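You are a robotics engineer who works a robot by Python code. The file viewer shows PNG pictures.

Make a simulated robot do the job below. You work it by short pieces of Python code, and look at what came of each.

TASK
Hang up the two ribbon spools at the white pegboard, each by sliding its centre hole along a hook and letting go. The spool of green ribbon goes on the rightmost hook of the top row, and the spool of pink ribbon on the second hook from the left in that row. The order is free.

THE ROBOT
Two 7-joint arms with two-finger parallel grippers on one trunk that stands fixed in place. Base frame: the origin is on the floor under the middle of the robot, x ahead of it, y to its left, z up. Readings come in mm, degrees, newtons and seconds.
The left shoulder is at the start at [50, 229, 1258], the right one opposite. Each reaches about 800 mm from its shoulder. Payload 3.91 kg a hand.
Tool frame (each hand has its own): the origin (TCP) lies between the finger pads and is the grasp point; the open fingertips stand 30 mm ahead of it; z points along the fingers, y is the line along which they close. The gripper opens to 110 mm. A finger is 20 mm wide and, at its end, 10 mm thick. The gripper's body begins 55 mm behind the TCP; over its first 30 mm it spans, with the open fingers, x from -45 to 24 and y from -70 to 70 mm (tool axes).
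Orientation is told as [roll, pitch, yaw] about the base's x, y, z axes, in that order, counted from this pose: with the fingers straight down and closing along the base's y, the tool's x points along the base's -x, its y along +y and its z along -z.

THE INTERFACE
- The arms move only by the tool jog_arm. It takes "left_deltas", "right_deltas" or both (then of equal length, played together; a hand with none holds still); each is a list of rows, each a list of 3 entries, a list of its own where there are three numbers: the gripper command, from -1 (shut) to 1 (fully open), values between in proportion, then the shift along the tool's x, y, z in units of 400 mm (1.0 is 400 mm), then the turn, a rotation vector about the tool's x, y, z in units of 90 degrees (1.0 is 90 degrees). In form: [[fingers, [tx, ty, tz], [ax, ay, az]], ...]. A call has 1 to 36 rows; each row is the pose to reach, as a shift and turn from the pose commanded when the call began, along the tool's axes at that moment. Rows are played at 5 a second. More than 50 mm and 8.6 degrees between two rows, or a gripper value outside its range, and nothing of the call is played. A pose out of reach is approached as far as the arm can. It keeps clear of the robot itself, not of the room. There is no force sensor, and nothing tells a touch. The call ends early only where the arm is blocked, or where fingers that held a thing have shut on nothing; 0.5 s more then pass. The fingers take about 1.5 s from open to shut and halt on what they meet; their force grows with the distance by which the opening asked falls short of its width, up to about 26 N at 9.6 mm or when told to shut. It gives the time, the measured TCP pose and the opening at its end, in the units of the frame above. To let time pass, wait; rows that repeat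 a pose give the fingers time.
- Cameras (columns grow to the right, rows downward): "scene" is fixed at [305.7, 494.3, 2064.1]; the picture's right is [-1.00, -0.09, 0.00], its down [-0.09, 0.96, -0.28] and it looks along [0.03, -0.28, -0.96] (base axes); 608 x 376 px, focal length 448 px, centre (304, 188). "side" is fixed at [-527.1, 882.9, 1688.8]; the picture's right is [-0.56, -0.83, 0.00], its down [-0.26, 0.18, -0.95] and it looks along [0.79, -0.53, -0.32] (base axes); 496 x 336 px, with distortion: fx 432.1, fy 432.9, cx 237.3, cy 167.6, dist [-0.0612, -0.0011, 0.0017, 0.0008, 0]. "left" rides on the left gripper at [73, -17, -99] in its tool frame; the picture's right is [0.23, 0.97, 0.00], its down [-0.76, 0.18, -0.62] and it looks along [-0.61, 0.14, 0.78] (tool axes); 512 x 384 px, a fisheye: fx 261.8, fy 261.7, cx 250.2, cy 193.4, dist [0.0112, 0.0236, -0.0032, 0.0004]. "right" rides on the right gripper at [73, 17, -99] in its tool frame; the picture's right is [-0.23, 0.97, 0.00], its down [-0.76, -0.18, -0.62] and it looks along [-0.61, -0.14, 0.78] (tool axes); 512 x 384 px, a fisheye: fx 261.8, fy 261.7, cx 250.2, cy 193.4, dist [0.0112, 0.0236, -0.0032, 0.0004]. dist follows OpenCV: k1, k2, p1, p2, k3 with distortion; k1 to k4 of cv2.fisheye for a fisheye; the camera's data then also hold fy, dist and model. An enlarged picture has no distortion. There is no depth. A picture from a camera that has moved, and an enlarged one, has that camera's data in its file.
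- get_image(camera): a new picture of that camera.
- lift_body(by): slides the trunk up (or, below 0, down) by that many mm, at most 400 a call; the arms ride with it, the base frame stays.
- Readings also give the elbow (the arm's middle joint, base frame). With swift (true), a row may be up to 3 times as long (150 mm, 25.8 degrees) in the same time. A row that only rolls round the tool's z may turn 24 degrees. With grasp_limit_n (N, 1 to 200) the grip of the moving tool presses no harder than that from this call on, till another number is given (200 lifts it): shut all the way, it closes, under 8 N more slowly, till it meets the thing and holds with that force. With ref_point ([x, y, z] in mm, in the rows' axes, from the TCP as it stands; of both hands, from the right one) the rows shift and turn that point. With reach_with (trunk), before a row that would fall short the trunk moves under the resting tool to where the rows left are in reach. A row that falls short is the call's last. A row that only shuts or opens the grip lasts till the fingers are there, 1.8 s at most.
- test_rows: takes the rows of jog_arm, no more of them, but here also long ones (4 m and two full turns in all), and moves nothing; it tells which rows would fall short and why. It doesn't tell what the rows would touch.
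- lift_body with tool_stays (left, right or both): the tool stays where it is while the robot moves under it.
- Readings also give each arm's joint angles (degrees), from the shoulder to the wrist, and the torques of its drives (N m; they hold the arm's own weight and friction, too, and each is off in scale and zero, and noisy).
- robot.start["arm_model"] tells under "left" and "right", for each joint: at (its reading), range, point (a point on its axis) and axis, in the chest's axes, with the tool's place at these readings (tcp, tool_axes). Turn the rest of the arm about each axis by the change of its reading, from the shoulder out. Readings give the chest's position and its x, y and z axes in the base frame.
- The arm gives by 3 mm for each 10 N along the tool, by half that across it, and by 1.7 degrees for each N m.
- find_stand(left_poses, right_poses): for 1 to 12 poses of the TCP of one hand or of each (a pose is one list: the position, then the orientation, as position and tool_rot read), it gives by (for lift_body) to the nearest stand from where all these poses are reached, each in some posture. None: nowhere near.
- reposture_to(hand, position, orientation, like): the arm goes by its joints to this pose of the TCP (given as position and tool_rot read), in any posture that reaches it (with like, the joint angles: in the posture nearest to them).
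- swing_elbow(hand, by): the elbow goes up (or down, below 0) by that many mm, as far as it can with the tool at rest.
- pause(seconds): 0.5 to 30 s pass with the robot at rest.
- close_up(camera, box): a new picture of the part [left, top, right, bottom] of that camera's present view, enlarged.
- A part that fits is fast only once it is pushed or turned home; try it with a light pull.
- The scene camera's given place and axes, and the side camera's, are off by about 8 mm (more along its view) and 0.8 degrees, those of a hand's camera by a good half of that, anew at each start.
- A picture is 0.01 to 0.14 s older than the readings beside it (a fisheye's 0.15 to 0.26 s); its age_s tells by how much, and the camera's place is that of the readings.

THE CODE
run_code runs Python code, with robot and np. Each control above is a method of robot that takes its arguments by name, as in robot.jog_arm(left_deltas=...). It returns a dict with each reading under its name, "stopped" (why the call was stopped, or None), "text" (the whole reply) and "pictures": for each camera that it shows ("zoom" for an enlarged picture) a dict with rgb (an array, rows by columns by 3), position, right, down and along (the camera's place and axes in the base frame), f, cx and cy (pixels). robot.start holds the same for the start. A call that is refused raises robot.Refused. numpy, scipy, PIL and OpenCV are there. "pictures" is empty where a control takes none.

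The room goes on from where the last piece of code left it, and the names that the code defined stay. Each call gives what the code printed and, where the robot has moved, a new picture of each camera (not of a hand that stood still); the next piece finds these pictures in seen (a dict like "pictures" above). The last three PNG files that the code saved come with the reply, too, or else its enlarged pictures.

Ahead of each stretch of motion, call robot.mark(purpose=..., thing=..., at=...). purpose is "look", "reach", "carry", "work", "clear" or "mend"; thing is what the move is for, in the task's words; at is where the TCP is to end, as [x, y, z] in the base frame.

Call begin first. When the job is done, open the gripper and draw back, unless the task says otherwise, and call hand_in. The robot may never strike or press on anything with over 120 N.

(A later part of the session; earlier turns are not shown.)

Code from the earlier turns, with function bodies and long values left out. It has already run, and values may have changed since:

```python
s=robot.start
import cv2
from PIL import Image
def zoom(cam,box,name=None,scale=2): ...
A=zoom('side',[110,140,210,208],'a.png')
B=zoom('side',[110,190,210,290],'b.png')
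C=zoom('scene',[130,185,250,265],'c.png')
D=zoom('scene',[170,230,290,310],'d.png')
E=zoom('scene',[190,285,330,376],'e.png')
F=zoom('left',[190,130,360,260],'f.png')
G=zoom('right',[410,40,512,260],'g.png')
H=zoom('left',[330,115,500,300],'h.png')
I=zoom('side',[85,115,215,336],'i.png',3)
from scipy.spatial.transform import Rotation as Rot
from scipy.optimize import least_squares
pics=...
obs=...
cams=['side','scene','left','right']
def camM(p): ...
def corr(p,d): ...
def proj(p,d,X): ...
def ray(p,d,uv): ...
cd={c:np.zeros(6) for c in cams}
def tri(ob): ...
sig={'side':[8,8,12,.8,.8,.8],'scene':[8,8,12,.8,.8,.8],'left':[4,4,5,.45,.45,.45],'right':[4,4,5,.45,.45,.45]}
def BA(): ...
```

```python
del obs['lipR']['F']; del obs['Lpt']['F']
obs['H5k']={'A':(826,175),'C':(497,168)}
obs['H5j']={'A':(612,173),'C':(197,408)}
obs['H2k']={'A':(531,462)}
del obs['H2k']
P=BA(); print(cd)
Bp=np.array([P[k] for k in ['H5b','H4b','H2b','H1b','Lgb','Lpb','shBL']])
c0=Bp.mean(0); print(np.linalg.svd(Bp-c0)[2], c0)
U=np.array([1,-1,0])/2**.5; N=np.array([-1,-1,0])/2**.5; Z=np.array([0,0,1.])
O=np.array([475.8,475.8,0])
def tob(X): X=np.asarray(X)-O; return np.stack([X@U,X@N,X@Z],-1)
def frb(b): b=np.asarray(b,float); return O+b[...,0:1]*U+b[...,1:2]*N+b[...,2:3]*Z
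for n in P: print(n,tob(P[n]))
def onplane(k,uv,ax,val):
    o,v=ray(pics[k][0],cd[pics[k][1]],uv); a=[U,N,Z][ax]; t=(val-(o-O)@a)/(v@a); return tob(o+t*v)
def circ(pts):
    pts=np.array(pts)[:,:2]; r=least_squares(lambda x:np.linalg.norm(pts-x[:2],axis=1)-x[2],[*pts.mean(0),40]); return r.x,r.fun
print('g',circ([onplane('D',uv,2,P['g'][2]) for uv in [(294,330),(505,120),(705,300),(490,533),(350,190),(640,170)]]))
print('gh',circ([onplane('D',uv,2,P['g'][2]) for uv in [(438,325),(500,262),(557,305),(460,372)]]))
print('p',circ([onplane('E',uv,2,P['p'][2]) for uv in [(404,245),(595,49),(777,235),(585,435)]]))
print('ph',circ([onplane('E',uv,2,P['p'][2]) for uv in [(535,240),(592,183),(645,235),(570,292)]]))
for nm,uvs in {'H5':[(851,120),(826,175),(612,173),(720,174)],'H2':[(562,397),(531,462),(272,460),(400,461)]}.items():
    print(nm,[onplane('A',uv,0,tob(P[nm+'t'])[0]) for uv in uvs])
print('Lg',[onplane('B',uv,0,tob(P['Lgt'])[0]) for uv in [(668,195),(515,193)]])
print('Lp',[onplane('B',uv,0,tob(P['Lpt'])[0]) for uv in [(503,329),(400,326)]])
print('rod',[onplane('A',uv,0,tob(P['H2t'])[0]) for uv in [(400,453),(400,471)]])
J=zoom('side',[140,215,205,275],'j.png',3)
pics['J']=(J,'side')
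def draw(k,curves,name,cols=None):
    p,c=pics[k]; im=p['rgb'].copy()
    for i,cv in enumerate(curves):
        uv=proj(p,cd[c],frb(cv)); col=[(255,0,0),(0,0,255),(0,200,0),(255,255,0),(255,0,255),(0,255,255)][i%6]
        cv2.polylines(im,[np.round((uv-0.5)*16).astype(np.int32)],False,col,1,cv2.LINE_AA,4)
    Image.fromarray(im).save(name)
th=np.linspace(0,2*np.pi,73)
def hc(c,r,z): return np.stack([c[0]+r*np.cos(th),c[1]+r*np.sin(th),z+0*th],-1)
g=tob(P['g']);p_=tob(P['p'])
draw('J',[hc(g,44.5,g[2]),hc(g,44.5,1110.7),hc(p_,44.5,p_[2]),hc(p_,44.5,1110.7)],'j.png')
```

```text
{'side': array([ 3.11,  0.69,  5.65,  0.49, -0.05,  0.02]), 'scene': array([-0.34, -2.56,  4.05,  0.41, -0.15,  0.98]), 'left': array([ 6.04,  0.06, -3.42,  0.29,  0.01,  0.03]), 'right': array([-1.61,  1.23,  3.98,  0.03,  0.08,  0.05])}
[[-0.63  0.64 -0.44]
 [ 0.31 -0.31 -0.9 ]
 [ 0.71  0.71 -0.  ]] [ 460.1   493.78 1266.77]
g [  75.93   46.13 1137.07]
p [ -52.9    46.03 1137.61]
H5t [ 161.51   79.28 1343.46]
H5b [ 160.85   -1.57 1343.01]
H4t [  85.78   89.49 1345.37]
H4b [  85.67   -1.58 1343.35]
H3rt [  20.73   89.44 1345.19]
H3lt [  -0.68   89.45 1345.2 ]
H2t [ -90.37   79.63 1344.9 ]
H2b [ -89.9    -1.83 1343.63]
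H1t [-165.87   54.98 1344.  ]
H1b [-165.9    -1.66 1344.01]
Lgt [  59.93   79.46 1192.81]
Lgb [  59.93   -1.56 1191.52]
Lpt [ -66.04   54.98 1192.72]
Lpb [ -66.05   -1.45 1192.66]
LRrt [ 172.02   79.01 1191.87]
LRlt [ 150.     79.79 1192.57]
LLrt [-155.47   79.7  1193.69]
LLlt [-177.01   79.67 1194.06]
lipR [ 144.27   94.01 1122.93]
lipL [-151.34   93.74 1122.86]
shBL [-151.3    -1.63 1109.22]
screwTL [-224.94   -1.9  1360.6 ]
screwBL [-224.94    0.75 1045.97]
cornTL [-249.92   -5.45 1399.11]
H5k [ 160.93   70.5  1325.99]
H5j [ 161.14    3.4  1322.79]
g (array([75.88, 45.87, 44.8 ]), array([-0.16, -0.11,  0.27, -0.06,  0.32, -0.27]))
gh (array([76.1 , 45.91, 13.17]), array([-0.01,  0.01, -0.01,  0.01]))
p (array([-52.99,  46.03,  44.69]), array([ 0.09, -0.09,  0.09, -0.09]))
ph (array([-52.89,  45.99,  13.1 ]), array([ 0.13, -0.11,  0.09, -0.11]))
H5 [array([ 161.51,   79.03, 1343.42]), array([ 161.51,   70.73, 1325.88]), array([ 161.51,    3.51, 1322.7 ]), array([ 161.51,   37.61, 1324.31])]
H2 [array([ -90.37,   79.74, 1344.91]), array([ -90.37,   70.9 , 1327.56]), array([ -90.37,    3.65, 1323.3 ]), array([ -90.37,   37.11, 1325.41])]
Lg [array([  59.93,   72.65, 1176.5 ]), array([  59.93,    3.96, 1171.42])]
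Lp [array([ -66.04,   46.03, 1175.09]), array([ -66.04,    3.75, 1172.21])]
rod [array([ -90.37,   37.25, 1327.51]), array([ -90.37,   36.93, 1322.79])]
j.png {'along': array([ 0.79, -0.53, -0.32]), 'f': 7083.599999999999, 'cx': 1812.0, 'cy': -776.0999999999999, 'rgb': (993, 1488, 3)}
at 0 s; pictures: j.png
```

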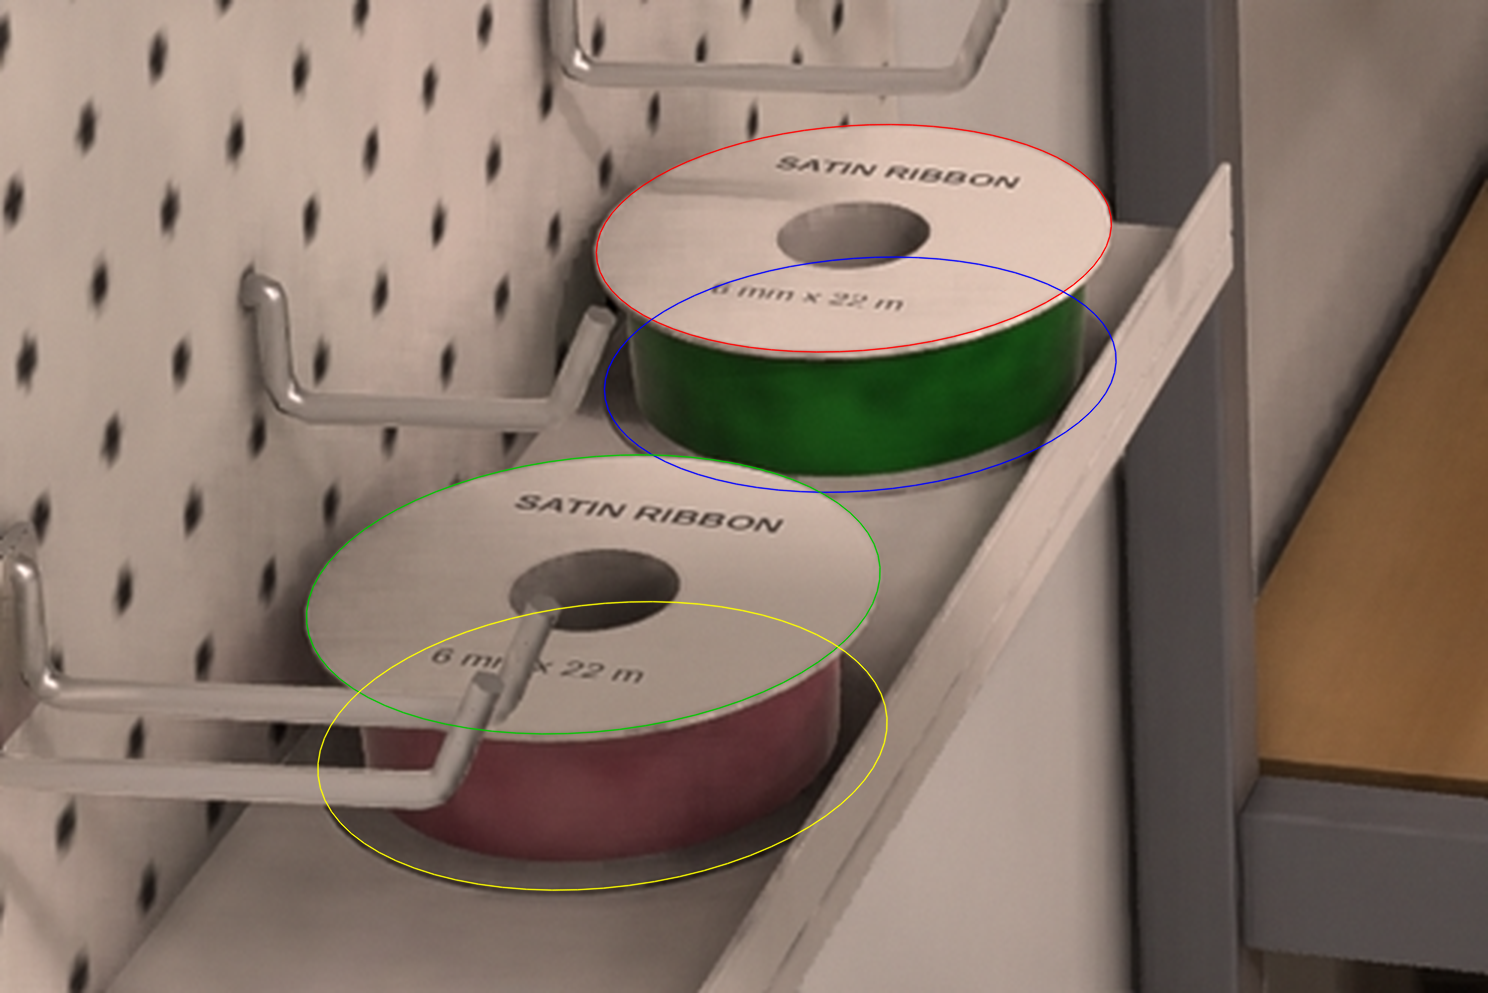

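```python
am=s['arm_model']
def fk(q,side='left',chest=np.array([0.5,0.5,1258.3])):
    m=am[side]; R=np.eye(3); t=np.zeros(3); pts=[]
    for i in range(7):
        a=np.array(m['axis'][i]); a=a/np.linalg.norm(a); p=np.array(m['point'][i])
        pts.append(R@p+t+chest)
        Ri=Rot.from_rotvec(a*np.radians(q[i]-m['at'][i])).as_matrix()
        t=t+R@(p-Ri@p); R=R@Ri
    return R@np.array(m['tcp'])+t+chest, R@np.array(m['tool_axes']).T, np.array(pts)
R0=np.diag([-1.,1,-1])
def rpy2R(r): return Rot.from_euler('xyz',r,degrees=True).as_matrix()@R0
def R2rpy(R): return Rot.from_matrix(R@R0.T).as_euler('xyz',degrees=True)
def toolR(down,top=True):
    a=np.radians(down); z=-np.cos(a)*N-np.sin(a)*Z; x=-np.sin(a)*N+np.cos(a)*Z
    if not top: x=-x
    return np.array([x,np.cross(z,x),z]).T
def ik(p,R,q0,side='left',chest=np.array([0.5,0.5,1258.3]),w=0.01):
    rg=np.array(am[side]['range'])
    def f(q):
        pp,RR,_=fk(q,side,chest); return np.concatenate([pp-p,Rot.from_matrix(RR@R.T).as_rotvec()*200,w*(q-q0)])
    r=least_squares(f,np.clip(q0,rg[:,0]+.1,rg[:,1]-.1),bounds=(rg[:,0],rg[:,1]),max_nfev=60); return r.x,np.linalg.norm(r.fun[:6])
rng=np.random.default_rng(0)
rg=np.array(am['left']['range'])
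for nm,b,dn in [('gg',[76,60,1148],40),('gh',[161,65,1300],-45),('pg',[-53,60,1148],40),('ph',[-90,65,1300],-45)]:
    print(nm,frb(b),R2rpy(toolR(dn)))
    sols=[]
    for i in range(14):
        q,e=ik(frb(b),toolR(dn),rng.uniform(rg[:,0],rg[:,1]))
        if e<1: sols.append((q,tob(fk(q)[2][3])))
    for q,e in sorted(sols,key=lambda a:a[1][2]): print('  ',q.round(0),e.round(0))
K=zoom('side',[200,40,360,175],'k.png',3)
L=zoom('scene',[300,130,440,280],'l.png',2)
M_=zoom('scene',[290,0,400,100],'m.png',2)
```

```text
gg [ 487.11  379.63 1148.  ] [   0.   50. -135.]
   [  41.   49.  -26.  121. -164.  113.   66.] [-179.  206. 1111.]
   [  42.   49.  -27.  121. -163.  113.   66.] [-181.  205. 1114.]
   [  57.   61.  -48.  121.   30. -107. -100.] [-210.  186. 1179.]
   [ 137.   55. -145.  121. -125.   79.  111.] [-202.  201. 1384.]
   [ -42.  126.   34.  121. -125.   78.  112.] [-200.  203. 1390.]
   [ -35.  134.   23.  121. -121.   70.  117.] [-180.  220. 1427.]
   [-30. 147.  11. 121.  63. -58. -55.] [-139.  253. 1475.]
gh [ 543.68  315.99 1300.  ] [180.  45.  45.]
   [ 26.   1.  -3. 104.  68.  36.  81.] [-21. 361. 989.]
   [  29.  -21.   17.  104. -164.  -19.  -61.] [  61.  438. 1013.]
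   [ 30. -23.  19. 104.   9.  19. 125.] [  67.  444. 1018.]
   [ 30. -23.  19. 104.   9.  19. 125.] [  67.  444. 1018.]
   [ 35.  29. -29. 104.  95.  66.  75.] [-107.  253. 1041.]
   [  36.   32.  -32.  104.  -83.  -68. -104.] [-113.  245. 1050.]
   [ 75.  49. -87. 104. 124. 101.  88.] [-136.  170. 1202.]
pg [ 395.9   470.85 1148.  ] [   0.   50. -135.]
   [  37.   -7.   38.  133.  -30. -102.  161.] [  34.  352. 1022.]
   [  39.   -9.   39.  133.  -31. -101.  159.] [  42.  354. 1027.]
   [ -29.   82.   35.  133. -141.   91.   79.] [-345.  257. 1223.]
   [ 120.   95. -116.  133. -139.   88.   83.] [-348.  257. 1247.]
   [ 86.  94. -84. 133.  42. -86. -95.] [-349.  258. 1261.]
   [132. -23. 127. 133. 140.  35. -99.] [ 108.  391. 1444.]
   [132. -23. 127. 133. 140.  35. -99.] [ 108.  391. 1444.]
   [-10. 147. -20. 133.  46. -42. -49.] [-206.  308. 1508.]
   [154.   0. 147. 133.   5. -24.  15.] [ -27.  358. 1528.]
ph [ 366.2   493.48 1300.  ] [180.  45.  45.]
   [ -7.  26.  28. 130. 103.  31.  84.] [-243.  385.  985.]
   [ -9.  29.  27. 130. 103.  35.  85.] [-258.  380.  993.]
   [ 27. -16.  54. 130.  77. -24.  83.] [ 27. 417. 995.]
   [ 32. -19.  58. 130.  77. -30.  81.] [  52.  415. 1011.]
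   [ 41. -23.  66. 130.  76. -39.  77.] [  87.  409. 1042.]
   [  41.  -23.   66.  130. -104.   39. -103.] [  87.  409. 1042.]
   [ 134.  108. -147.  130.  115.   81.  103.] [-373.  299. 1187.]
   [ 106.  101. -125.  130.  -61.  -90.  -72.] [-370.  283. 1236.]
   [  95.  100. -115.  130.  120.   92.  109.] [-368.  280. 1247.]
   [ 94. -23. 114. 130.  63. -86.  58.] [ 154.  342. 1269.]
   [ 63.  99. -86. 130. 122.  97. 112.] [-362.  272. 1272.]
k.png {'along': array([ 0.79, -0.53, -0.32]), 'f': 3143.3999999999996, 'cx': 429.29999999999995, 'cy': 937.8000000000001, 'rgb': (993, 1488, 3)}
l.png {'along': array([ 0.03, -0.28, -0.96]), 'f': 2248.8, 'cx': 277.2, 'cy': 290.8, 'rgb': (752, 1216, 3)}
m.png {'along': array([ 0.03, -0.28, -0.96]), 'f': 3373.0, 'cx': 299.6, 'cy': 1413.8, 'rgb': (752, 1216, 3)}
at 0 s; pictures: k.png, l.png, m.png
```

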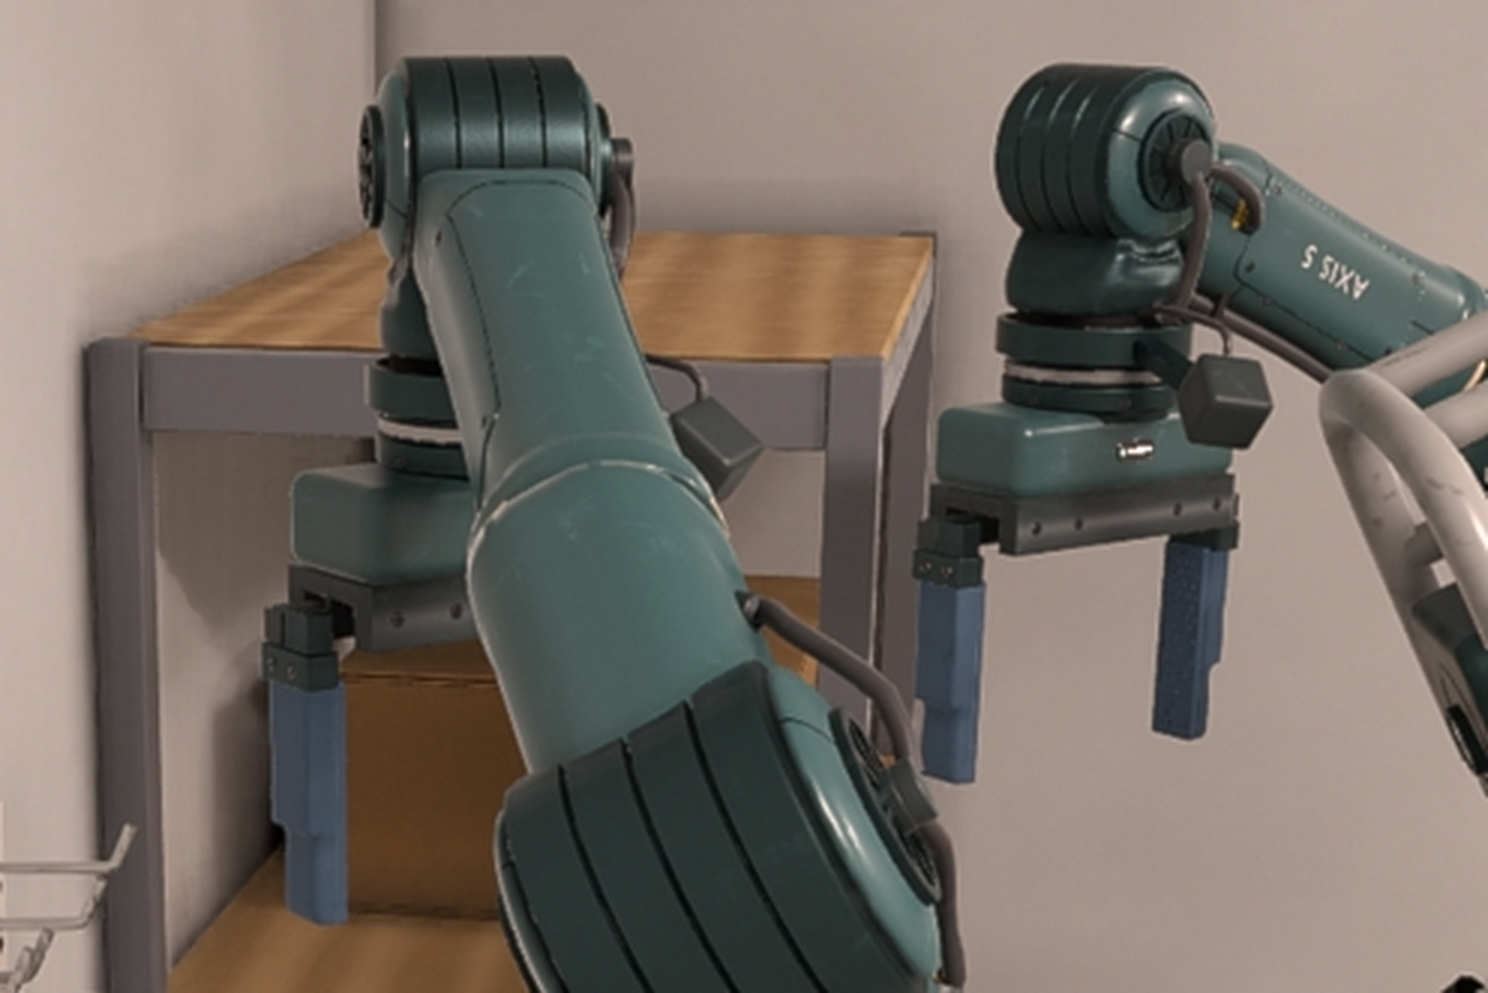

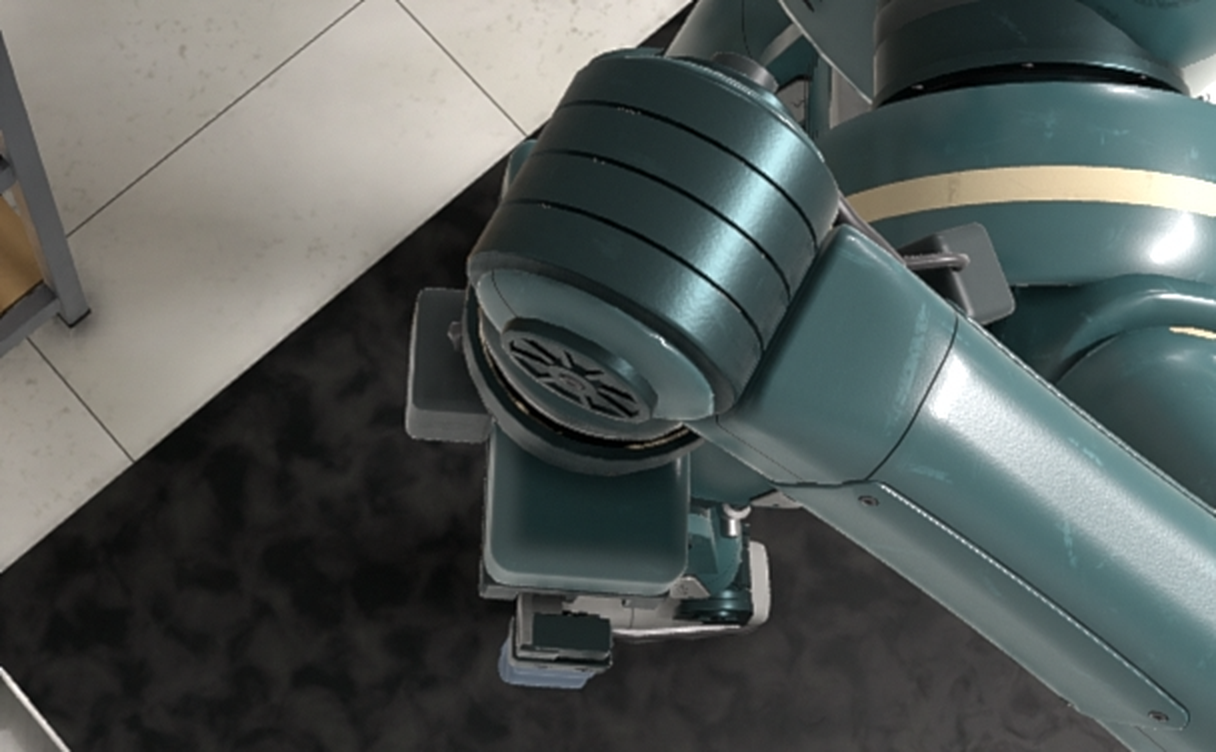

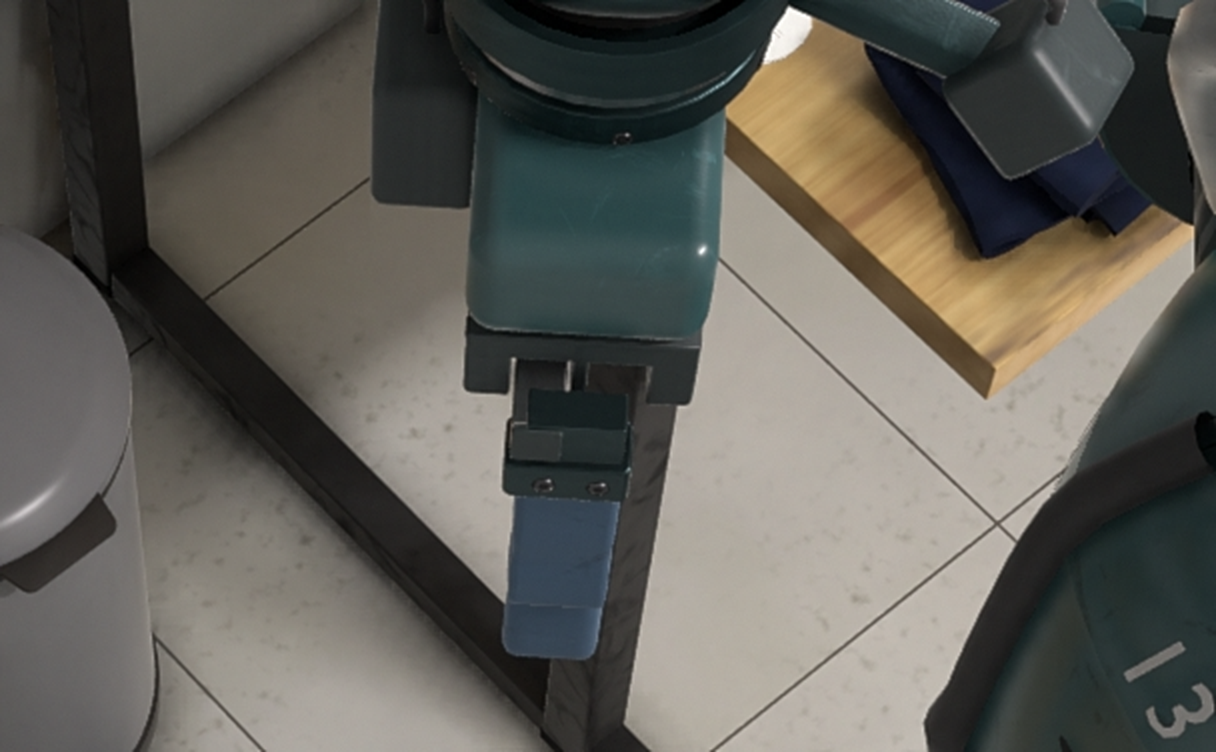

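```python
m=am['left']; AX=np.array(m['axis']); AX/=np.linalg.norm(AX,axis=1)[:,None]; PT=np.array(m['point']); AT=np.array(m['at'])
def rodr(a,t):
    K_=np.array([[0,-a[2],a[1]],[a[2],0,-a[0]],[-a[1],a[0],0]]); return np.eye(3)+np.sin(t)*K_+(1-np.cos(t))*K_@K_
def fkJ(q,cz=1258.3):
    ch=np.array([.5,.5,cz]); R=np.eye(3); t=np.zeros(3); pts=[]; ax=[]
    for i in range(7):
        pts.append(R@PT[i]+t+ch); ax.append(R@AX[i]); Ri=rodr(AX[i],np.radians(q[i]-AT[i])); t=t+R@(PT[i]-Ri@PT[i]); R=R@Ri
    p=R@np.array(m['tcp'])+t+ch; pts=np.array(pts); ax=np.array(ax)
    return p,R@np.array(m['tool_axes']).T,pts,np.vstack([np.cross(ax,p-pts).T,200*ax.T])
def ik2(p,R,q,cz=1258.3,it=30):
    q=np.array(q,float)
    for i in range(it):
        pp,RR,pts,Jm=fkJ(q,cz); e=np.concatenate([p-pp,200*Rot.from_matrix(R@RR.T).as_rotvec()])
        if np.linalg.norm(e)<.05: break
        d=np.degrees(Jm.T@np.linalg.solve(Jm@Jm.T+4*np.eye(6),e)); q+=d*min(1,15/np.abs(d).max())
    return q,np.linalg.norm(e)
def sweep(p,R,q,cz=1258.3,n=14,step=12):
    out=[]; q0,_=ik2(p,R,q,cz,80)
    v0=np.linalg.svd(fkJ(q0,cz)[3])[2][-1]; v0*=np.sign(v0[1])
    for sg in (-1,1):
        q=q0.copy(); vp=v0*sg; o=[]
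        for i in range(n):
            v=np.linalg.svd(fkJ(q,cz)[3])[2][-1]; v*=np.sign(v@vp); vp=v
            q,_=ik2(p,R,q+v*step,cz); o.append(q)
        out=o[::-1]+[q0] if sg<0 else out+o
    return out
for nm,b,dn,q in [('gg',[76,61,1147],35,[30,10,0,121,0,-100,-130]),('gh',[161,65,1300],-45,[26,10,-3,104,-100,-36,-100]),('pg',[-53,61,1147],35,[10,26,28,133,0,-100,-130]),('ph',[-90,65,1300],-45,[-7,26,28,130,-77,-31,-96])]:
    print(nm)
    for q in sweep(frb(b),toolR(dn),q,n=7,step=18):
        print('  ',q.round(0),tob(fkJ(q)[2][3]).round(0),'margin',np.minimum(q-rg[:,0],rg[:,1]-q).min().round())
```

```text
gg
   [  50.  -41.   43.  123.  -55.  -67. -199.] [ 148.  471. 1114.] margin -27.0
   [  43.  -33.   33.  123.  -52.  -75. -193.] [ 124.  452. 1076.] margin -21.0
   [  37.  -24.   25.  123.  -48.  -83. -186.] [  91.  427. 1042.] margin -14.0
   [  33.  -14.   17.  123.  -43.  -91. -178.] [  52.  397. 1017.] margin -6.0
   [  31.   -4.   10.  123.  -36.  -98. -170.] [  10.  364. 1002.] margin 2.0
   [  29.    6.    4.  123.  -29. -104. -160.] [ -33.  330. 1000.] margin 11.0
   [  29.   17.   -2.  123.  -21. -108. -150.] [ -74.  298. 1008.] margin 7.0
   [  30.   26.   -8.  123.  -12. -111. -140.] [-111.  269. 1027.] margin 4.0
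   [  32.   36.  -14.  123.   -3. -112. -130.] [-144.  243. 1053.] margin 3.0
   [  36.   44.  -22.  123.    5. -112. -120.] [-171.  221. 1084.] margin 3.0
   [  41.   52.  -31.  123.   13. -111. -111.] [-191.  205. 1119.] margin 4.0
   [  49.   58.  -41.  123.   20. -109. -103.] [-206.  193. 1153.] margin 6.0
   [  58.   62.  -53.  123.   25. -106.  -96.] [-214.  186. 1184.] margin 9.0
   [  69.   65.  -66.  123.   29. -104.  -91.] [-219.  182. 1212.] margin 11.0
   [  80.   66.  -78.  123.   32. -101.  -87.] [-222.  180. 1236.] margin 14.0
gh
   [  32.  -29.   24.  104. -193.  -19.  -37.] [  88.  460. 1034.] margin -29.0
   [  31.  -25.   21.  104. -180.  -19.  -48.] [  76.  451. 1024.] margin -16.0
   [  29.  -22.   18.  104. -167.  -19.  -59.] [  64.  441. 1015.] margin -3.0
   [  28.  -18.   14.  104. -154.  -20.  -70.] [  50.  429. 1007.] margin 5.0
   [  27.  -14.   10.  104. -140.  -23.  -80.] [ 34. 415. 999.] margin 9.0
   [  27.   -9.    5.  104. -128.  -27.  -90.] [ 14. 397. 993.] margin 14.0
   [  26.   -2.   -0.  104. -116.  -33.  -97.] [-11. 372. 989.] margin 21.0
   [  27.    7.   -7.  104. -105.  -41. -102.] [-39. 341. 992.] margin 30.0
   [  28.   16.  -15.  104.  -97.  -50. -104.] [ -69.  307. 1004.] margin 39.0
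   [  32.   24.  -24.  104.  -89.  -60. -105.] [ -94.  272. 1025.] margin 40.0
   [  37.   32.  -33.  104.  -82.  -69. -104.] [-115.  242. 1054.] margin 40.0
   [  43.   39.  -44.  104.  -76.  -78. -103.] [-128.  216. 1086.] margin 37.0
   [  51.   44.  -56.  104.  -70.  -85. -100.] [-136.  197. 1120.] margin 30.0
   [ 60.  47. -68. 104. -65. -92. -97.] [-139.  183. 1153.] margin 23.0
   [ 70.  49. -80. 104. -59. -98. -94.] [-138.  173. 1185.] margin 17.0
pg
   [  52.  -26.   55.  135.  -36.  -83. -219.] [ 125.  397. 1093.] margin -47.0
   [  44.  -20.   47.  135.  -33.  -89. -210.] [  89.  387. 1053.] margin -38.0
   [  36.  -12.   39.  135.  -29.  -95. -201.] [  44.  374. 1019.] margin -29.0
   [  29.   -3.   34.  135.  -23. -100. -190.] [ -7. 360. 996.] margin -18.0
   [  23.    7.   29.  135.  -17. -104. -179.] [-62. 344. 984.] margin -7.0
   [  18.   17.   25.  135.  -10. -106. -168.] [-117.  329.  984.] margin 4.0
   [  14.   27.   22.  135.   -2. -107. -156.] [-170.  313.  997.] margin 8.0
   [   9.   37.   19.  135.    6. -107. -145.] [-220.  299. 1020.] margin 8.0
   [   5.   47.   17.  135.   13. -105. -133.] [-264.  286. 1054.] margin 9.0
   [  -0.   58.   17.  135.   20. -102. -122.] [-301.  275. 1097.] margin 9.0
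   [  -7.   68.   18.  135.   26.  -98. -112.] [-328.  267. 1146.] margin 9.0
   [ -17.   76.   23.  135.   30.  -94. -104.] [-342.  263. 1188.] margin 9.0
   [-29.  81.  32. 135.  32. -91. -99.] [-347.  261. 1215.] margin 9.0
   [-42.  83.  44. 135.  33. -89. -97.] [-349.  260. 1230.] margin 9.0
   [-55.  84.  56. 135.  34. -88. -95.] [-350.  260. 1240.] margin 9.0
ph
   [   9.    1.   39.  130.  -13.   -3. -175.] [-94. 414. 955.] margin -3.0
   [   9.    2.   39.  130.  -25.   -3. -162.] [-98. 414. 955.] margin 10.0
   [   8.    3.   38.  130.  -38.   -4. -149.] [-103.  413.  955.] margin 14.0
   [   7.    4.   38.  130.  -50.   -5. -136.] [-110.  412.  954.] margin 14.0
   [   6.    6.   37.  130.  -62.   -7. -123.] [-122.  411.  954.] margin 14.0
   [   3.    9.   35.  130.  -72.  -11. -112.] [-146.  407.  956.] margin 14.0
   [  -1.   16.   32.  130.  -76.  -20. -103.] [-188.  399.  963.] margin 14.0
   [ -7.  26.  28. 130. -77. -31. -96.] [-242.  385.  984.] margin 14.0
   [-14.  37.  25. 130. -76. -43. -92.] [-290.  367. 1017.] margin 14.0
   [-20.  47.  24. 130. -73. -54. -87.] [-330.  348. 1061.] margin 14.0
   [-28.  58.  24. 130. -71. -66. -83.] [-356.  327. 1110.] margin 14.0
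   [-37.  67.  28. 130. -67. -75. -79.] [-370.  310. 1158.] margin 14.0
   [-49.  73.  35. 130. -65. -82. -76.] [-373.  297. 1195.] margin 14.0
   [-62.  77.  45. 130. -63. -87. -74.] [-372.  288. 1220.] margin 4.0
   [-75.  79.  56. 130. -61. -90. -72.] [-370.  283. 1237.] margin -9.0
at 0 s; pictures: none, as the robot has not moved
```

```python
TH=32; CP=np.array([3.,0,15])   # top rim contact in the tool frame
def pose(c,dn):
    R=toolR(dn); return frb(c)-R@CP,R
def box(x,y,z): return [[a,b,c] for a in x for b in y for c in z]
HP=np.array(box([-10,10],[-65,65],[30])+box([-24,24],[-70,70],[-55,-110])+box([-45],[-20,20],[-70,-115])+box([60,100],[-37,3],[-90,-130]),float)
q0=np.array(s['left_joint angles'])
for c,dn,qs in [([76,135,1190],32,[30,26,-8,123,-12,-111,-140]),([76,150,1200],32,[30,26,-8,123,-12,-111,-140]),([76,150,1200],32,[36,44,-22,123,5,-112,-120])]:
    p,R=pose(c,dn); q1,e=ik2(p,R,qs); print('target',p,q1,e,tob(fkJ(q1)[2][3]))
    pa=fkJ(q0)[0]
    for t in np.linspace(0,1,11):
        pp,RR,pts,_=fkJ(q0+(q1-q0)*t); hb=tob(pp+HP@RR.T); d=(p-pa)/np.linalg.norm(p-pa)
        print('  %.1f'%t,tob(pp).round(),'min n',hb[hb[:,1].argmin()].round(),'elb',tob(pts[3]).round(),'wr',tob(pts[5]).round(),'dev',np.linalg.norm(np.cross(pp-pa,d)).round())
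def hookpts(t,k,b):
    return np.vstack([np.linspace(t,k,25),np.linspace(k,b,70),np.linspace(b,[b[0],b[1]+21],20)])
def clear(c,tilt,hp,L=28,r=13.15):
    a=np.radians(tilt); ax=np.array([np.cos(a),np.sin(a)]); up=np.array([-np.sin(a),np.cos(a)])
    d=hp-c; s_=d@ax; y=np.abs(d@up); ds=np.maximum(np.maximum(s_,-L-s_),0); dy=r-y
    return np.where(ds>0,np.hypot(ds,np.maximum(dy,0)),dy).min()-2.4
hp5=hookpts([79.2,1343.4],[70.6,1325.9],[3.4,1322.8])
for n in range(116,44,-6):
    o=[]
    for tilt in (45,40,35,30,25,20,13):
        zs=np.arange(1310,1385,.25); cl=[clear(np.array([n,z]),tilt,hp5) if abs(z-(1326+max(0,n-72)*.9))<14 else -9 for z in zs]; i=np.argmax(cl); o.append('%d: %.1f (%.1f)'%(tilt,zs[i],cl[i]))
    print(n,' | '.join(o))
```

```text
target [ 423.96  316.48 1195.4 ] [  37.6    23.89  -18.53  136.43  -20.46 -130.36 -142.14] 0.0009992613195461512 [ -77.26  256.23 1043.25]
  0.0 [ -68.  261. 1430.] min n [-100.  195. 1485.] elb [-314.  359. 1478.] wr [ -68.  262. 1620.] dev 0.0
  0.1 [  -6.  227. 1409.] min n [ -85.  156. 1487.] elb [-336.  325. 1432.] wr [ -95.  218. 1576.] dev 43.0
  0.2 [  49.  200. 1418.] min n [ -60.  129. 1445.] elb [-347.  294. 1381.] wr [-107.  184. 1525.] dev 98.0
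  0.3 [  82.  172. 1447.] min n [ -30.  111. 1412.] elb [-347.  267. 1327.] wr [-106.  161. 1472.] dev 149.0
  0.4 [  90.  137. 1475.] min n [  22.   93. 1450.] elb [-335.  245. 1271.] wr [ -91.  150. 1420.] dev 186.0
  0.5 [  79.   97. 1484.] min n [ 135.   69. 1448.] elb [-311.  228. 1218.] wr [ -66.  152. 1375.] dev 208.0
  0.6 [  61.   59. 1463.] min n [ 123.   33. 1438.] elb [-278.  219. 1168.] wr [ -35.  166. 1338.] dev 214.0
  0.7 [  48.   36. 1410.] min n [  -7.    3. 1443.] elb [-235.  217. 1124.] wr [  -1.  190. 1311.] dev 200.0
  0.8 [  49.   40. 1337.] min n [ -13.    4. 1346.] elb [-186.  222. 1088.] wr [  31.  224. 1296.] dev 161.0
  0.9 [  62.   78. 1260.] min n [  -2.   45. 1268.] elb [-133.  235. 1061.] wr [  58.  265. 1292.] dev 92.0
  1.0 [  76.  149. 1195.] min n [  11.  119. 1188.] elb [ -77.  256. 1043.] wr [  76.  310. 1296.] dev 0.0
target [ 413.36  305.87 1205.4 ] [  40.56   23.15  -20.85  137.96  -21.79 -134.74 -143.07] 0.023210046808710107 [ -65.82  250.98 1051.74]
  0.0 [ -68.  261. 1430.] min n [-100.  195. 1485.] elb [-314.  359. 1478.] wr [ -68.  262. 1620.] dev 0.0
  0.1 [  -6.  227. 1409.] min n [ -86.  156. 1487.] elb [-337.  325. 1432.] wr [ -96.  218. 1576.] dev 43.0
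  0.2 [  49.  200. 1419.] min n [ -59.  129. 1445.] elb [-348.  294. 1380.] wr [-108.  185. 1525.] dev 99.0
  0.3 [  83.  172. 1449.] min n [ -29.  111. 1414.] elb [-347.  267. 1325.] wr [-106.  163. 1471.] dev 150.0
  0.4 [  90.  138. 1479.] min n [  21.   95. 1453.] elb [-334.  244. 1270.] wr [ -90.  153. 1420.] dev 188.0
  0.5 [  78.  100. 1489.] min n [ 134.   70. 1454.] elb [-309.  227. 1217.] wr [ -64.  156. 1375.] dev 209.0
  0.6 [  59.   64. 1468.] min n [ 121.   36. 1445.] elb [-274.  217. 1168.] wr [ -31.  172. 1340.] dev 215.0
  0.7 [  47.   43. 1416.] min n [  -9.   12. 1448.] elb [-229.  213. 1126.] wr [   3.  199. 1316.] dev 201.0
  0.8 [  49.   50. 1344.] min n [ -14.   16. 1352.] elb [-178.  218. 1092.] wr [  35.  235. 1303.] dev 161.0
  0.9 [  62.   91. 1269.] min n [  -2.   58. 1276.] elb [-123.  230. 1067.] wr [  61.  278. 1300.] dev 93.0
  1.0 [  76.  164. 1205.] min n [ 141.  134. 1198.] elb [ -66.  251. 1052.] wr [  76.  325. 1306.] dev 0.0
target [ 413.36  305.87 1205.4 ] [  48.27   36.85  -31.28  137.96   -0.16 -137.76 -120.76] 0.03676399783862277 [-110.01  207.08 1101.79]
  0.0 [ -68.  261. 1430.] min n [-100.  195. 1485.] elb [-314.  359. 1478.] wr [ -68.  262. 1620.] dev 0.0
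  0.1 [  -5.  233. 1412.] min n [ -88.  162. 1488.] elb [-337.  331. 1436.] wr [ -96.  222. 1579.] dev 44.0
  0.2 [  49.  209. 1426.] min n [ -63.  140. 1445.] elb [-350.  304. 1391.] wr [-109.  191. 1530.] dev 100.0
  0.3 [  81.  180. 1458.] min n [ -31.  124. 1468.] elb [-352.  279. 1343.] wr [-108.  169. 1480.] dev 152.0
  0.4 [  88.  141. 1486.] min n [  21.  101. 1450.] elb [-343.  256. 1295.] wr [ -94.  159. 1432.] dev 190.0
  0.5 [  79.   96. 1489.] min n [  62.   69. 1554.] elb [-324.  235. 1249.] wr [ -69.  161. 1389.] dev 213.0
  0.6 [  68.   56. 1460.] min n [  30.   14. 1505.] elb [-295.  219. 1207.] wr [ -37.  174. 1354.] dev 219.0
  0.7 [  65.   37. 1401.] min n [  15.  -11. 1420.] elb [-257.  207. 1170.] wr [  -2.  199. 1329.] dev 202.0
  0.8 [  72.   49. 1328.] min n [  15.    5. 1323.] elb [-213.  201. 1140.] wr [  31.  234. 1313.] dev 157.0
  0.9 [  79.   94. 1258.] min n [  18.   56. 1257.] elb [-163.  201. 1117.] wr [  58.  277. 1306.] dev 86.0
  1.0 [  76.  164. 1205.] min n [  11.  134. 1198.] elb [-110.  207. 1102.] wr [  76.  325. 1306.] dev 0.0
116 45: 1379.5 (24.3) | 40: 1379.5 (22.7) | 35: 1379.5 (20.9) | 30: 1379.5 (19.5) | 25: 1379.5 (18.2) | 20: 1379.5 (16.5) | 13: 1379.5 (13.6)
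110 45: 1374.0 (17.8) | 40: 1374.0 (15.6) | 35: 1365.0 (13.9) | 30: 1361.2 (12.7) | 25: 1357.5 (11.7) | 20: 1353.8 (10.7) | 13: 1348.8 (9.5)
104 45: 1368.2 (12.5) | 40: 1364.2 (11.4) | 35: 1360.2 (10.4) | 30: 1356.2 (9.5) | 25: 1352.5 (8.5) | 20: 1349.0 (7.5) | 13: 1344.2 (6.0)
98 45: 1361.2 (10.0) | 40: 1357.2 (9.1) | 35: 1353.5 (8.0) | 30: 1350.0 (6.9) | 25: 1346.8 (5.7) | 20: 1343.8 (4.5) | 13: 1340.2 (3.3)
92 45: 1352.8 (8.3) | 40: 1349.5 (7.1) | 35: 1346.8 (6.1) | 30: 1344.5 (5.3) | 25: 1342.5 (4.5) | 20: 1340.8 (3.9) | 13: 1338.5 (3.1)
86 45: 1345.8 (7.6) | 40: 1344.0 (6.8) | 35: 1342.5 (6.0) | 30: 1341.0 (5.3) | 25: 1339.8 (4.6) | 20: 1338.8 (3.9) | 13: 1337.2 (3.2)
80 45: 1343.2 (5.1) | 40: 1340.8 (5.4) | 35: 1338.5 (5.8) | 30: 1337.5 (5.4) | 25: 1336.8 (4.7) | 20: 1336.5 (4.0) | 13: 1335.8 (3.2)
74 45: 1340.5 (2.8) | 40: 1338.5 (3.3) | 35: 1336.5 (4.0) | 30: 1334.5 (4.8) | 25: 1332.8 (5.8) | 20: 1331.5 (6.5) | 13: 1332.0 (5.5)
68 45: 1337.8 (0.4) | 40: 1336.0 (1.3) | 35: 1334.5 (2.2) | 30: 1332.8 (3.4) | 25: 1331.5 (4.6) | 20: 1330.0 (6.0) | 13: 1328.2 (8.0)
62 45: 1335.2 (-1.9) | 40: 1334.0 (-0.4) | 35: 1333.0 (1.2) | 30: 1332.0 (2.8) | 25: 1330.8 (4.4) | 20: 1329.8 (5.9) | 13: 1328.0 (8.0)
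56 45: 1334.8 (-2.0) | 40: 1333.8 (-0.4) | 35: 1332.8 (1.2) | 30: 1331.8 (2.8) | 25: 1330.5 (4.4) | 20: 1329.5 (5.9) | 13: 1327.8 (8.0)
50 45: 1337.0 (-5.1) | 40: 1334.0 (-1.0) | 35: 1332.5 (1.2) | 30: 1331.5 (2.7) | 25: 1330.2 (4.4) | 20: 1329.2 (5.9) | 13: 1327.5 (8.0)
at 0 s; pictures: none, as the robot has not moved
```

```python
def spoolR(tilt,psi,th=None):
    th=TH if th is None else th
    return rodr(U,np.radians(tilt))@rodr(Z,np.radians(psi))@toolR(th)
print('check',spoolR(50,0,30)[:,2]@np.array([U,N,Z]).T, spoolR(0,20,30)[:,2]@np.array([U,N,Z]).T)
def sp(c,tilt,psi,th=None):
    R=spoolR(tilt,psi,th); return frb(c)-R@CP,R
def swiv(pts):
    S,E_,W=pts[1],pts[3],pts[5]; a=(W-S)/np.linalg.norm(W-S); dn=-Z+a*a[2]; dn/=np.linalg.norm(dn); lf=np.cross(a,dn); e=E_-S
    return np.degrees(np.arctan2(e@lf,e@dn))
def iks(p,R,sw,q,cz):
    q,_=ik2(p,R,q,cz,60)
    for i in range(60):
        _,_,pts,Jm=fkJ(q,cz); e=sw-swiv(pts)
        if abs(e)<.3: break
        v=np.linalg.svd(Jm)[2][-1]; d=swiv(fkJ(q+v,cz)[2])-swiv(pts); q,_=ik2(p,R,q+v*np.clip(e/d,-15,15),cz)
    return q
def wrap(a): return (a+180)%360-180
def best(q):
    q=wrap(q.copy())
    if q[5]>0: q[4]+=180;q[5]*=-1;q[6]+=180
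    q=wrap(q); q2=q.copy(); q2[0]+=180;q2[1]=180-q2[1];q2[2]+=180;q2=wrap(q2)
    o=[]
    for a in (q,q2):
        mg=np.minimum(a-rg[:,0],rg[:,1]-a); mg[3]=99; o.append((mg.min(),mg.argmin()+1,'a' if a[1]<90 else 'b'))
    return max(o)
def table(path,cz,th):
    for c,tilt,psi in path:
        p,R=sp(c,tilt,psi,th); q=np.array([30,10,0,121,0,-100,-130.]); o=[]
        for sw in (0,20,40,60,80,100,120):
            q=iks(p,R,sw,q,cz); b=best(q); o.append('%4.0f q%d%s n%3.0f'%(*b,tob(fkJ(q,cz)[2][3])[1]))
        print('%-18s %3d %3d q4=%3.0f'%(c,tilt,psi,q[3]),' |'.join(o))
for cz,psi in [(1258,-15),(1080,-15)]:
    print('green',cz,psi)
    table([([76,46,1136],0,psi),([76,100,1160],3,psi),([95,130,1190],15,psi),([135,135,1290],40,psi),([161,114,1370],55,psi),([161,48,1320],77,psi),([161,110,1270],77,psi)],cz,30)
for cz,psi in [(1258,15),(1120,0),(1060,0),(1000,0)]:
    print('pink',cz,psi)
    table([([-53,46,1136],0,psi),([-53,100,1160],3,psi),([-55,120,1190],15,psi),([-75,125,1290],40,psi),([-90,114,1370],55,psi),([-90,48,1320],77,psi),([-90,110,1270],77,psi)],cz,30)
```

```text
check [ 0.   -0.94  0.34] [-0.3  -0.81 -0.5 ]
green 1258 -15
[76, 46, 1136]       0 -15 q4=129   -0 q7a n355 |  18 q7a n307 |  19 q6a n262 |  23 q6a n227 |  29 q6a n205 |  24 q3a n199 |  26 q2b n210
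[76, 100, 1160]      3 -15 q4=139   -1 q7a n373 |  11 q6a n314 |   9 q6a n260 |  11 q6a n220 |  17 q6a n198 |  25 q6a n195 |  24 q2b n214
[95, 130, 1190]     15 -15 q4=143   -0 q7a n403 |  16 q7a n330 |   9 q6a n263 |   5 q6a n212 |   5 q6a n182 |   9 q6a n178 |  17 q6b n199
[135, 135, 1290]    40 -15 q4=137   -3 q7a n398 |  10 q7a n320 |  22 q6a n251 |  11 q6a n198 |   4 q6a n170 |   0 q6a n170 |   2 q6b n196
[161, 114, 1370]    55 -15 q4=128   -6 q7a n364 |   8 q7a n293 |  22 q7a n232 |  25 q6a n187 |  16 q6a n167 |   9 q6a n172 |   7 q6b n202
[161, 48, 1320]     77 -15 q4=109   25 q2a n362 |  41 q2a n309 |  57 q2a n257 |  51 q6a n213 |  36 q6a n182 |  22 q6a n168 |  10 q3a n173
[161, 110, 1270]    77 -15 q4=116   23 q2a n419 |  39 q2a n353 |  55 q2a n289 |  42 q6a n231 |  26 q6a n190 |  10 q6a n167 |  -3 q6a n168
green 1080 -15
[76, 46, 1136]       0 -15 q4=120   -8 q7a n240 |  -6 q6a n201 |  -2 q6a n178 |   7 q6a n175 |  19 q6a n192 |  33 q2b n227 |  18 q2b n275
[76, 100, 1160]      3 -15 q4=128  -11 q6a n253 | -16 q6a n204 | -13 q6a n175 |  -5 q6a n169 |   9 q6a n187 |  24 q6b n228 |  18 q2b n286
[95, 130, 1190]     15 -15 q4=132   -1 q6a n292 | -10 q6a n228 | -14 q6a n184 | -10 q6a n165 |  -1 q6a n174 |  12 q6b n209 |  18 q2b n267
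[135, 135, 1290]    40 -15 q4=126    8 q7a n317 |  -6 q7a n248 |   7 q7a n196 |   4 q6a n169 |   4 q6a n169 |   9 q6b n198 |  15 q1a n251
[161, 114, 1370]    55 -15 q4=114    7 q7a n298 |  -7 q7a n236 |   6 q7a n191 |  23 q7a n169 |  21 q6a n173 |  22 q6a n202 |  17 q1a n252
[161, 48, 1320]     77 -15 q4=108   -4 q7a n280 |  12 q7a n231 |  29 q7a n194 |  43 q7a n172 |  44 q6a n168 |  35 q6a n183 |  14 q2b n216
[161, 110, 1270]    77 -15 q4=121   -8 q7a n331 |  12 q7a n269 |  26 q7a n218 |  39 q7a n182 |  33 q6a n168 |  22 q6a n176 |  14 q2b n206
pink 1258 15
[-53, 46, 1136]      0  15 q4=132    9 q7a n356 |   7 q6a n316 |   2 q6a n278 |   2 q6a n247 |   6 q6a n227 |  15 q6b n221 |  26 q6b n228
[-53, 100, 1160]     3  15 q4=143    6 q7a n373 |  -0 q6a n322 |  -8 q6a n276 | -10 q6a n242 |  -5 q6a n222 |   4 q6b n219 |  17 q6b n234
[-55, 120, 1190]    15  15 q4=149    9 q7a n401 |   8 q6a n342 |  -4 q6a n287 | -11 q6a n244 | -12 q6a n218 |  -7 q6b n211 |   3 q6b n226
[-75, 125, 1290]    40  15 q4=153   10 q7a n388 |  24 q7a n334 |  14 q6a n286 |   2 q6a n250 |  -7 q6a n230 | -11 q6b n229 |  -9 q6b n247
[-90, 114, 1370]    55  15 q4=149    9 q7a n335 |  24 q7a n296 |  26 q6a n266 |  15 q6a n249 |   5 q6a n246 |  -1 q6b n259 |  -3 q6b n285
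[-90, 48, 1320]     77  15 q4=126   29 q2a n388 |  45 q2a n359 |  55 q6a n326 |  38 q6a n292 |  21 q6a n262 |   6 q6b n238 |  -7 q6b n225
[-90, 110, 1270]    77  15 q4=134   21 q2a n475 |  38 q2a n436 |  50 q6a n386 |  31 q6a n333 |  13 q6a n282 |  -4 q6a n239 | -21 q6b n209
pink 1120 0
[-53, 46, 1136]      0   0 q4=132   -7 q7a n235 |  -9 q6a n215 |  -5 q6a n211 |   4 q6a n222 |  17 q6b n247 |  32 q6b n284 |  19 q2b n327
[-53, 100, 1160]     3   0 q4=141  -16 q6a n229 | -20 q6a n203 | -17 q6a n197 |  -7 q6a n212 |   7 q6b n245 |  24 q6b n295 |  17 q2b n353
[-55, 120, 1190]    15   0 q4=147   -9 q6a n237 | -16 q6a n205 | -15 q6a n195 |  -8 q6a n208 |   3 q6b n242 |  18 q6b n294 |  17 q2b n357
[-75, 125, 1290]    40   0 q4=148    1 q7a n216 |   3 q7a n194 |   4 q6a n196 |   7 q6a n221 |  13 q6b n267 |  22 q6b n327 |  12 q2b n395
[-90, 114, 1370]    55   0 q4=141   -3 q7a n195 |   6 q7a n186 |  23 q6a n201 |  25 q6a n237 |  28 q6b n290 |  26 q2b n353 |   8 q2b n419
[-90, 48, 1320]     77   0 q4=130   -4 q7a n277 |  28 q7a n268 |  51 q7a n266 |  56 q1a n269 |  44 q3b n280 |  33 q6b n295 |  23 q6b n313
[-90, 110, 1270]    77   0 q4=143   -2 q7a n351 |  31 q7a n335 |  53 q7a n321 |  44 q1a n310 |  28 q3b n304 |  22 q6b n303 |  10 q6b n308
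pink 1060 0
[-53, 46, 1136]      0   0 q4=126  -13 q6a n202 | -15 q6a n185 | -10 q6a n187 |   1 q6a n208 |  15 q6b n245 |  31 q6b n294 |  15 q2b n349
[-53, 100, 1160]     3   0 q4=133  -22 q6a n199 | -26 q6a n176 | -21 q6a n177 | -10 q6a n201 |   6 q6b n246 |  23 q6b n306 |  13 q2b n374
[-55, 120, 1190]    15   0 q4=139  -15 q6a n206 | -22 q6a n177 | -20 q6a n174 | -11 q6a n197 |   3 q6b n243 |  19 q6b n307 |  14 q2b n380
[-75, 125, 1290]    40   0 q4=140    3 q7a n190 |  -0 q6a n170 |   0 q6a n178 |   6 q6a n212 |  15 q6b n268 |  26 q6b n338 |   9 q2b n416
[-90, 114, 1370]    55   0 q4=132   -2 q7a n175 |   5 q7a n169 |  21 q6a n188 |  25 q6a n229 |  31 q6b n290 |  23 q2b n362 |   5 q2b n435
[-90, 48, 1320]     77   0 q4=126   -7 q7a n230 |  20 q7a n225 |  43 q7a n230 |  56 q6a n247 |  47 q6b n273 |  35 q2b n305 |  18 q2b n338
[-90, 110, 1270]    77   0 q4=142   -7 q7a n281 |  20 q7a n270 |  42 q7a n268 |  49 q6a n276 |  38 q6b n293 |  28 q6b n317 |  19 q6b n344
pink 1000 0
[-53, 46, 1136]      0   0 q4=117  -17 q6a n183 | -19 q6a n168 | -13 q6a n175 |  -2 q6a n202 |  13 q6b n246 |  28 q2b n302 |  11 q2b n363
[-53, 100, 1160]     3   0 q4=124  -24 q6a n187 | -28 q6a n166 | -23 q6a n170 | -11 q6b n199 |   5 q6b n250 |  22 q6b n316 |  10 q2b n387
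[-55, 120, 1190]    15   0 q4=130  -17 q6a n194 | -24 q6a n167 | -22 q6a n168 | -12 q6b n196 |   2 q6b n247 |  19 q6b n316 |  11 q2b n394
[-75, 125, 1290]    40   0 q4=129    2 q6a n182 |  -2 q6a n164 |  -0 q6a n175 |   6 q6b n212 |  17 q6b n273 |  24 q2b n345 |   6 q2b n426
[-90, 114, 1370]    55   0 q4=121   -2 q7a n171 |   4 q7a n166 |  21 q6a n187 |  26 q6b n231 |  34 q6b n295 |  19 q2b n367 |   2 q2b n443
[-90, 48, 1320]     77   0 q4=121   -8 q7a n196 |  16 q7a n193 |  38 q7a n205 |  56 q6a n232 |  47 q2b n269 |  31 q2b n313 |  14 q2b n358
[-90, 110, 1270]    77   0 q4=137   -6 q7a n226 |  14 q7a n219 |  35 q7a n227 |  47 q6a n250 |  40 q6b n285 |  31 q2b n330 |  14 q2b n375
at 0 s; pictures: none, as the robot has not moved
```

```python
def mkhooks():
    Hs={}
    for n in ['H5t','H4t','H3rt','H3lt','H2t','H1t','Lgt','Lpt','LRrt','LRlt','LLrt','LLlt']:
        t=tob(P[n]); zb=1323 if n[0]=='H' else 1172
        hp=np.vstack([np.linspace(t[1:],[t[1]-8.7,t[2]-17.4],8),np.linspace([t[1]-8.7,t[2]-17.4],[3.5,zb],24),np.linspace([3.5,zb],[3.5,zb+21],6)])
        Hs[n]=frb(np.c_[np.full(len(hp),t[0]),hp])
    a,b=tob(P['lipL']),tob(P['lipR']); Hs['lip']=frb(np.linspace(a,b,80)-[0,1,2.4])
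    return Hs
Hs=mkhooks()
def boxes(op):
    h=op/2
    return {'f+':([-10,h,0],[10,h+10,30]),'f-':([-10,-h-10,0],[10,-h,30]),'fb+':([-12,h,-55],[12,h+15,0]),'fb-':([-12,-h-15,-55],[12,-h,0]),
    'body':([-24,-66,-115],[24,66,-55]),'side':([-45,-22,-120],[-24,22,-62]),'wrist':([-42,-42,-150],[42,42,-105]),'wr2':([-55,-55,-240],[55,55,-140]),'cam':([57,-40,-135],[103,3,-86])}
def bdist(X,lo,hi): return np.linalg.norm(np.maximum(np.maximum(np.array(lo)-X,X-np.array(hi)),0),axis=1)
def handclear(p,R,op):
    o=[]
    for bn,(lo,hi) in boxes(op).items():
        for n,X in Hs.items(): o.append((round(bdist((X-p)@R,lo,hi).min()-2.4,1),bn,n))
        cb=tob(p+np.array(box(*zip(lo,hi)))@R.T); o.append((round(cb[:,1].min()+1.6,1),bn,'board'))
        if cb[:,1].min()<95: o.append((round(cb[:,2].min()-tob(P['shBL'])[2],1),bn,'shelf'))
    return [(float(a),b,c) for a,b,c in sorted(o)[:2]]
def spoolclear(c,ax,skip=()):
    o=[]
    for n,X in Hs.items():
        if n in skip: continue
        d=X-c; s_=d@ax; r=np.linalg.norm(d-np.outer(s_,ax),axis=1)
        o.append((float(round(np.hypot(np.maximum(np.maximum(s_,-28-s_),0),np.maximum(np.maximum(r-45,13.15-r),0)).min()-2.4,1)),n))
    return min(o)
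allH=np.vstack(list(Hs.values()))[::3]; BX=boxes(110); CN=np.vstack([box(*zip(lo,hi)) for lo,hi in BX.values()])
RH=np.array([[284.5,y,z] for y in(-30,37,105) for z in (1388,1450,1520,1610)]+[[200,55,1520]])
def pathinfo(q1):
    pa=fkJ(q0)[0]; pb=fkJ(q1)[0]; d=(pb-pa); cl=[];dev=[];rh=[];zz=[];el=[]
    for t in np.linspace(0,1,21)[1:]:
        pp,RR,pts,_=fkJ(q0+(q1-q0)*t); X=(allH-pp)@RR; X2=(RH-pp)@RR
        cl.append(min(min(bdist(X,lo,hi).min() for lo,hi in BX.values()),tob(pp+CN@RR.T)[:,1].min()))
        rh.append(min(bdist(X2,lo,hi).min() for lo,hi in BX.values())); zz.append(pp[2]-min(pa[2],pb[2])); el.append(tob(pts[3])[1])
        dev.append(np.linalg.norm(pp-pa-d*np.clip((pp-pa)@d/(d@d),0,1)))
    return np.round([min(cl),max(dev),min(rh),min(zz),min(el)])
res=[]
for u in (60,100,140):
  for n in (150,180,210):
    for z in (1170,1230):
      for tilt in (15,30):
        for psi in (-30,-45,-60):
            p,R=sp([u,n,z],0,psi,30-tilt); q=iks(p,R,30,[30,10,0,121,0,-100,-130.],1258.3)
            mg=np.minimum(q-rg[:,0],rg[:,1]-q).min()
            if mg>1: res.append(((u,n,z,30-tilt,psi),q.round(),pathinfo(q)))
for r in sorted(res,key=lambda r:-r[2][0])[:30]: print(*r)
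```

```text
(140, 150, 1230, 0, -60) [   4.   32.   14.  141.   38.  -52. -171.] [  3. 126.  85.   0. 239.]
(100, 150, 1230, 15, -60) [   9.   39.   24.  143.   52.  -76. -169.] [  0. 164.  72.   0. 238.]
(140, 150, 1170, 0, -30) [   4.   28.  -15.  142.  -30.  -66. -136.] [  0. 104. 146.   0. 238.]
(140, 150, 1170, 0, -45) [  -4.   27.    1.  142.   -2.  -48. -151.] [  0. 103. 116.   0. 241.]
(140, 150, 1230, 15, -60) [  17.   37.   12.  140.   44.  -76. -166.] [  0. 161.  84.   0. 233.]
at 0 s; pictures: none, as the robot has not moved
```

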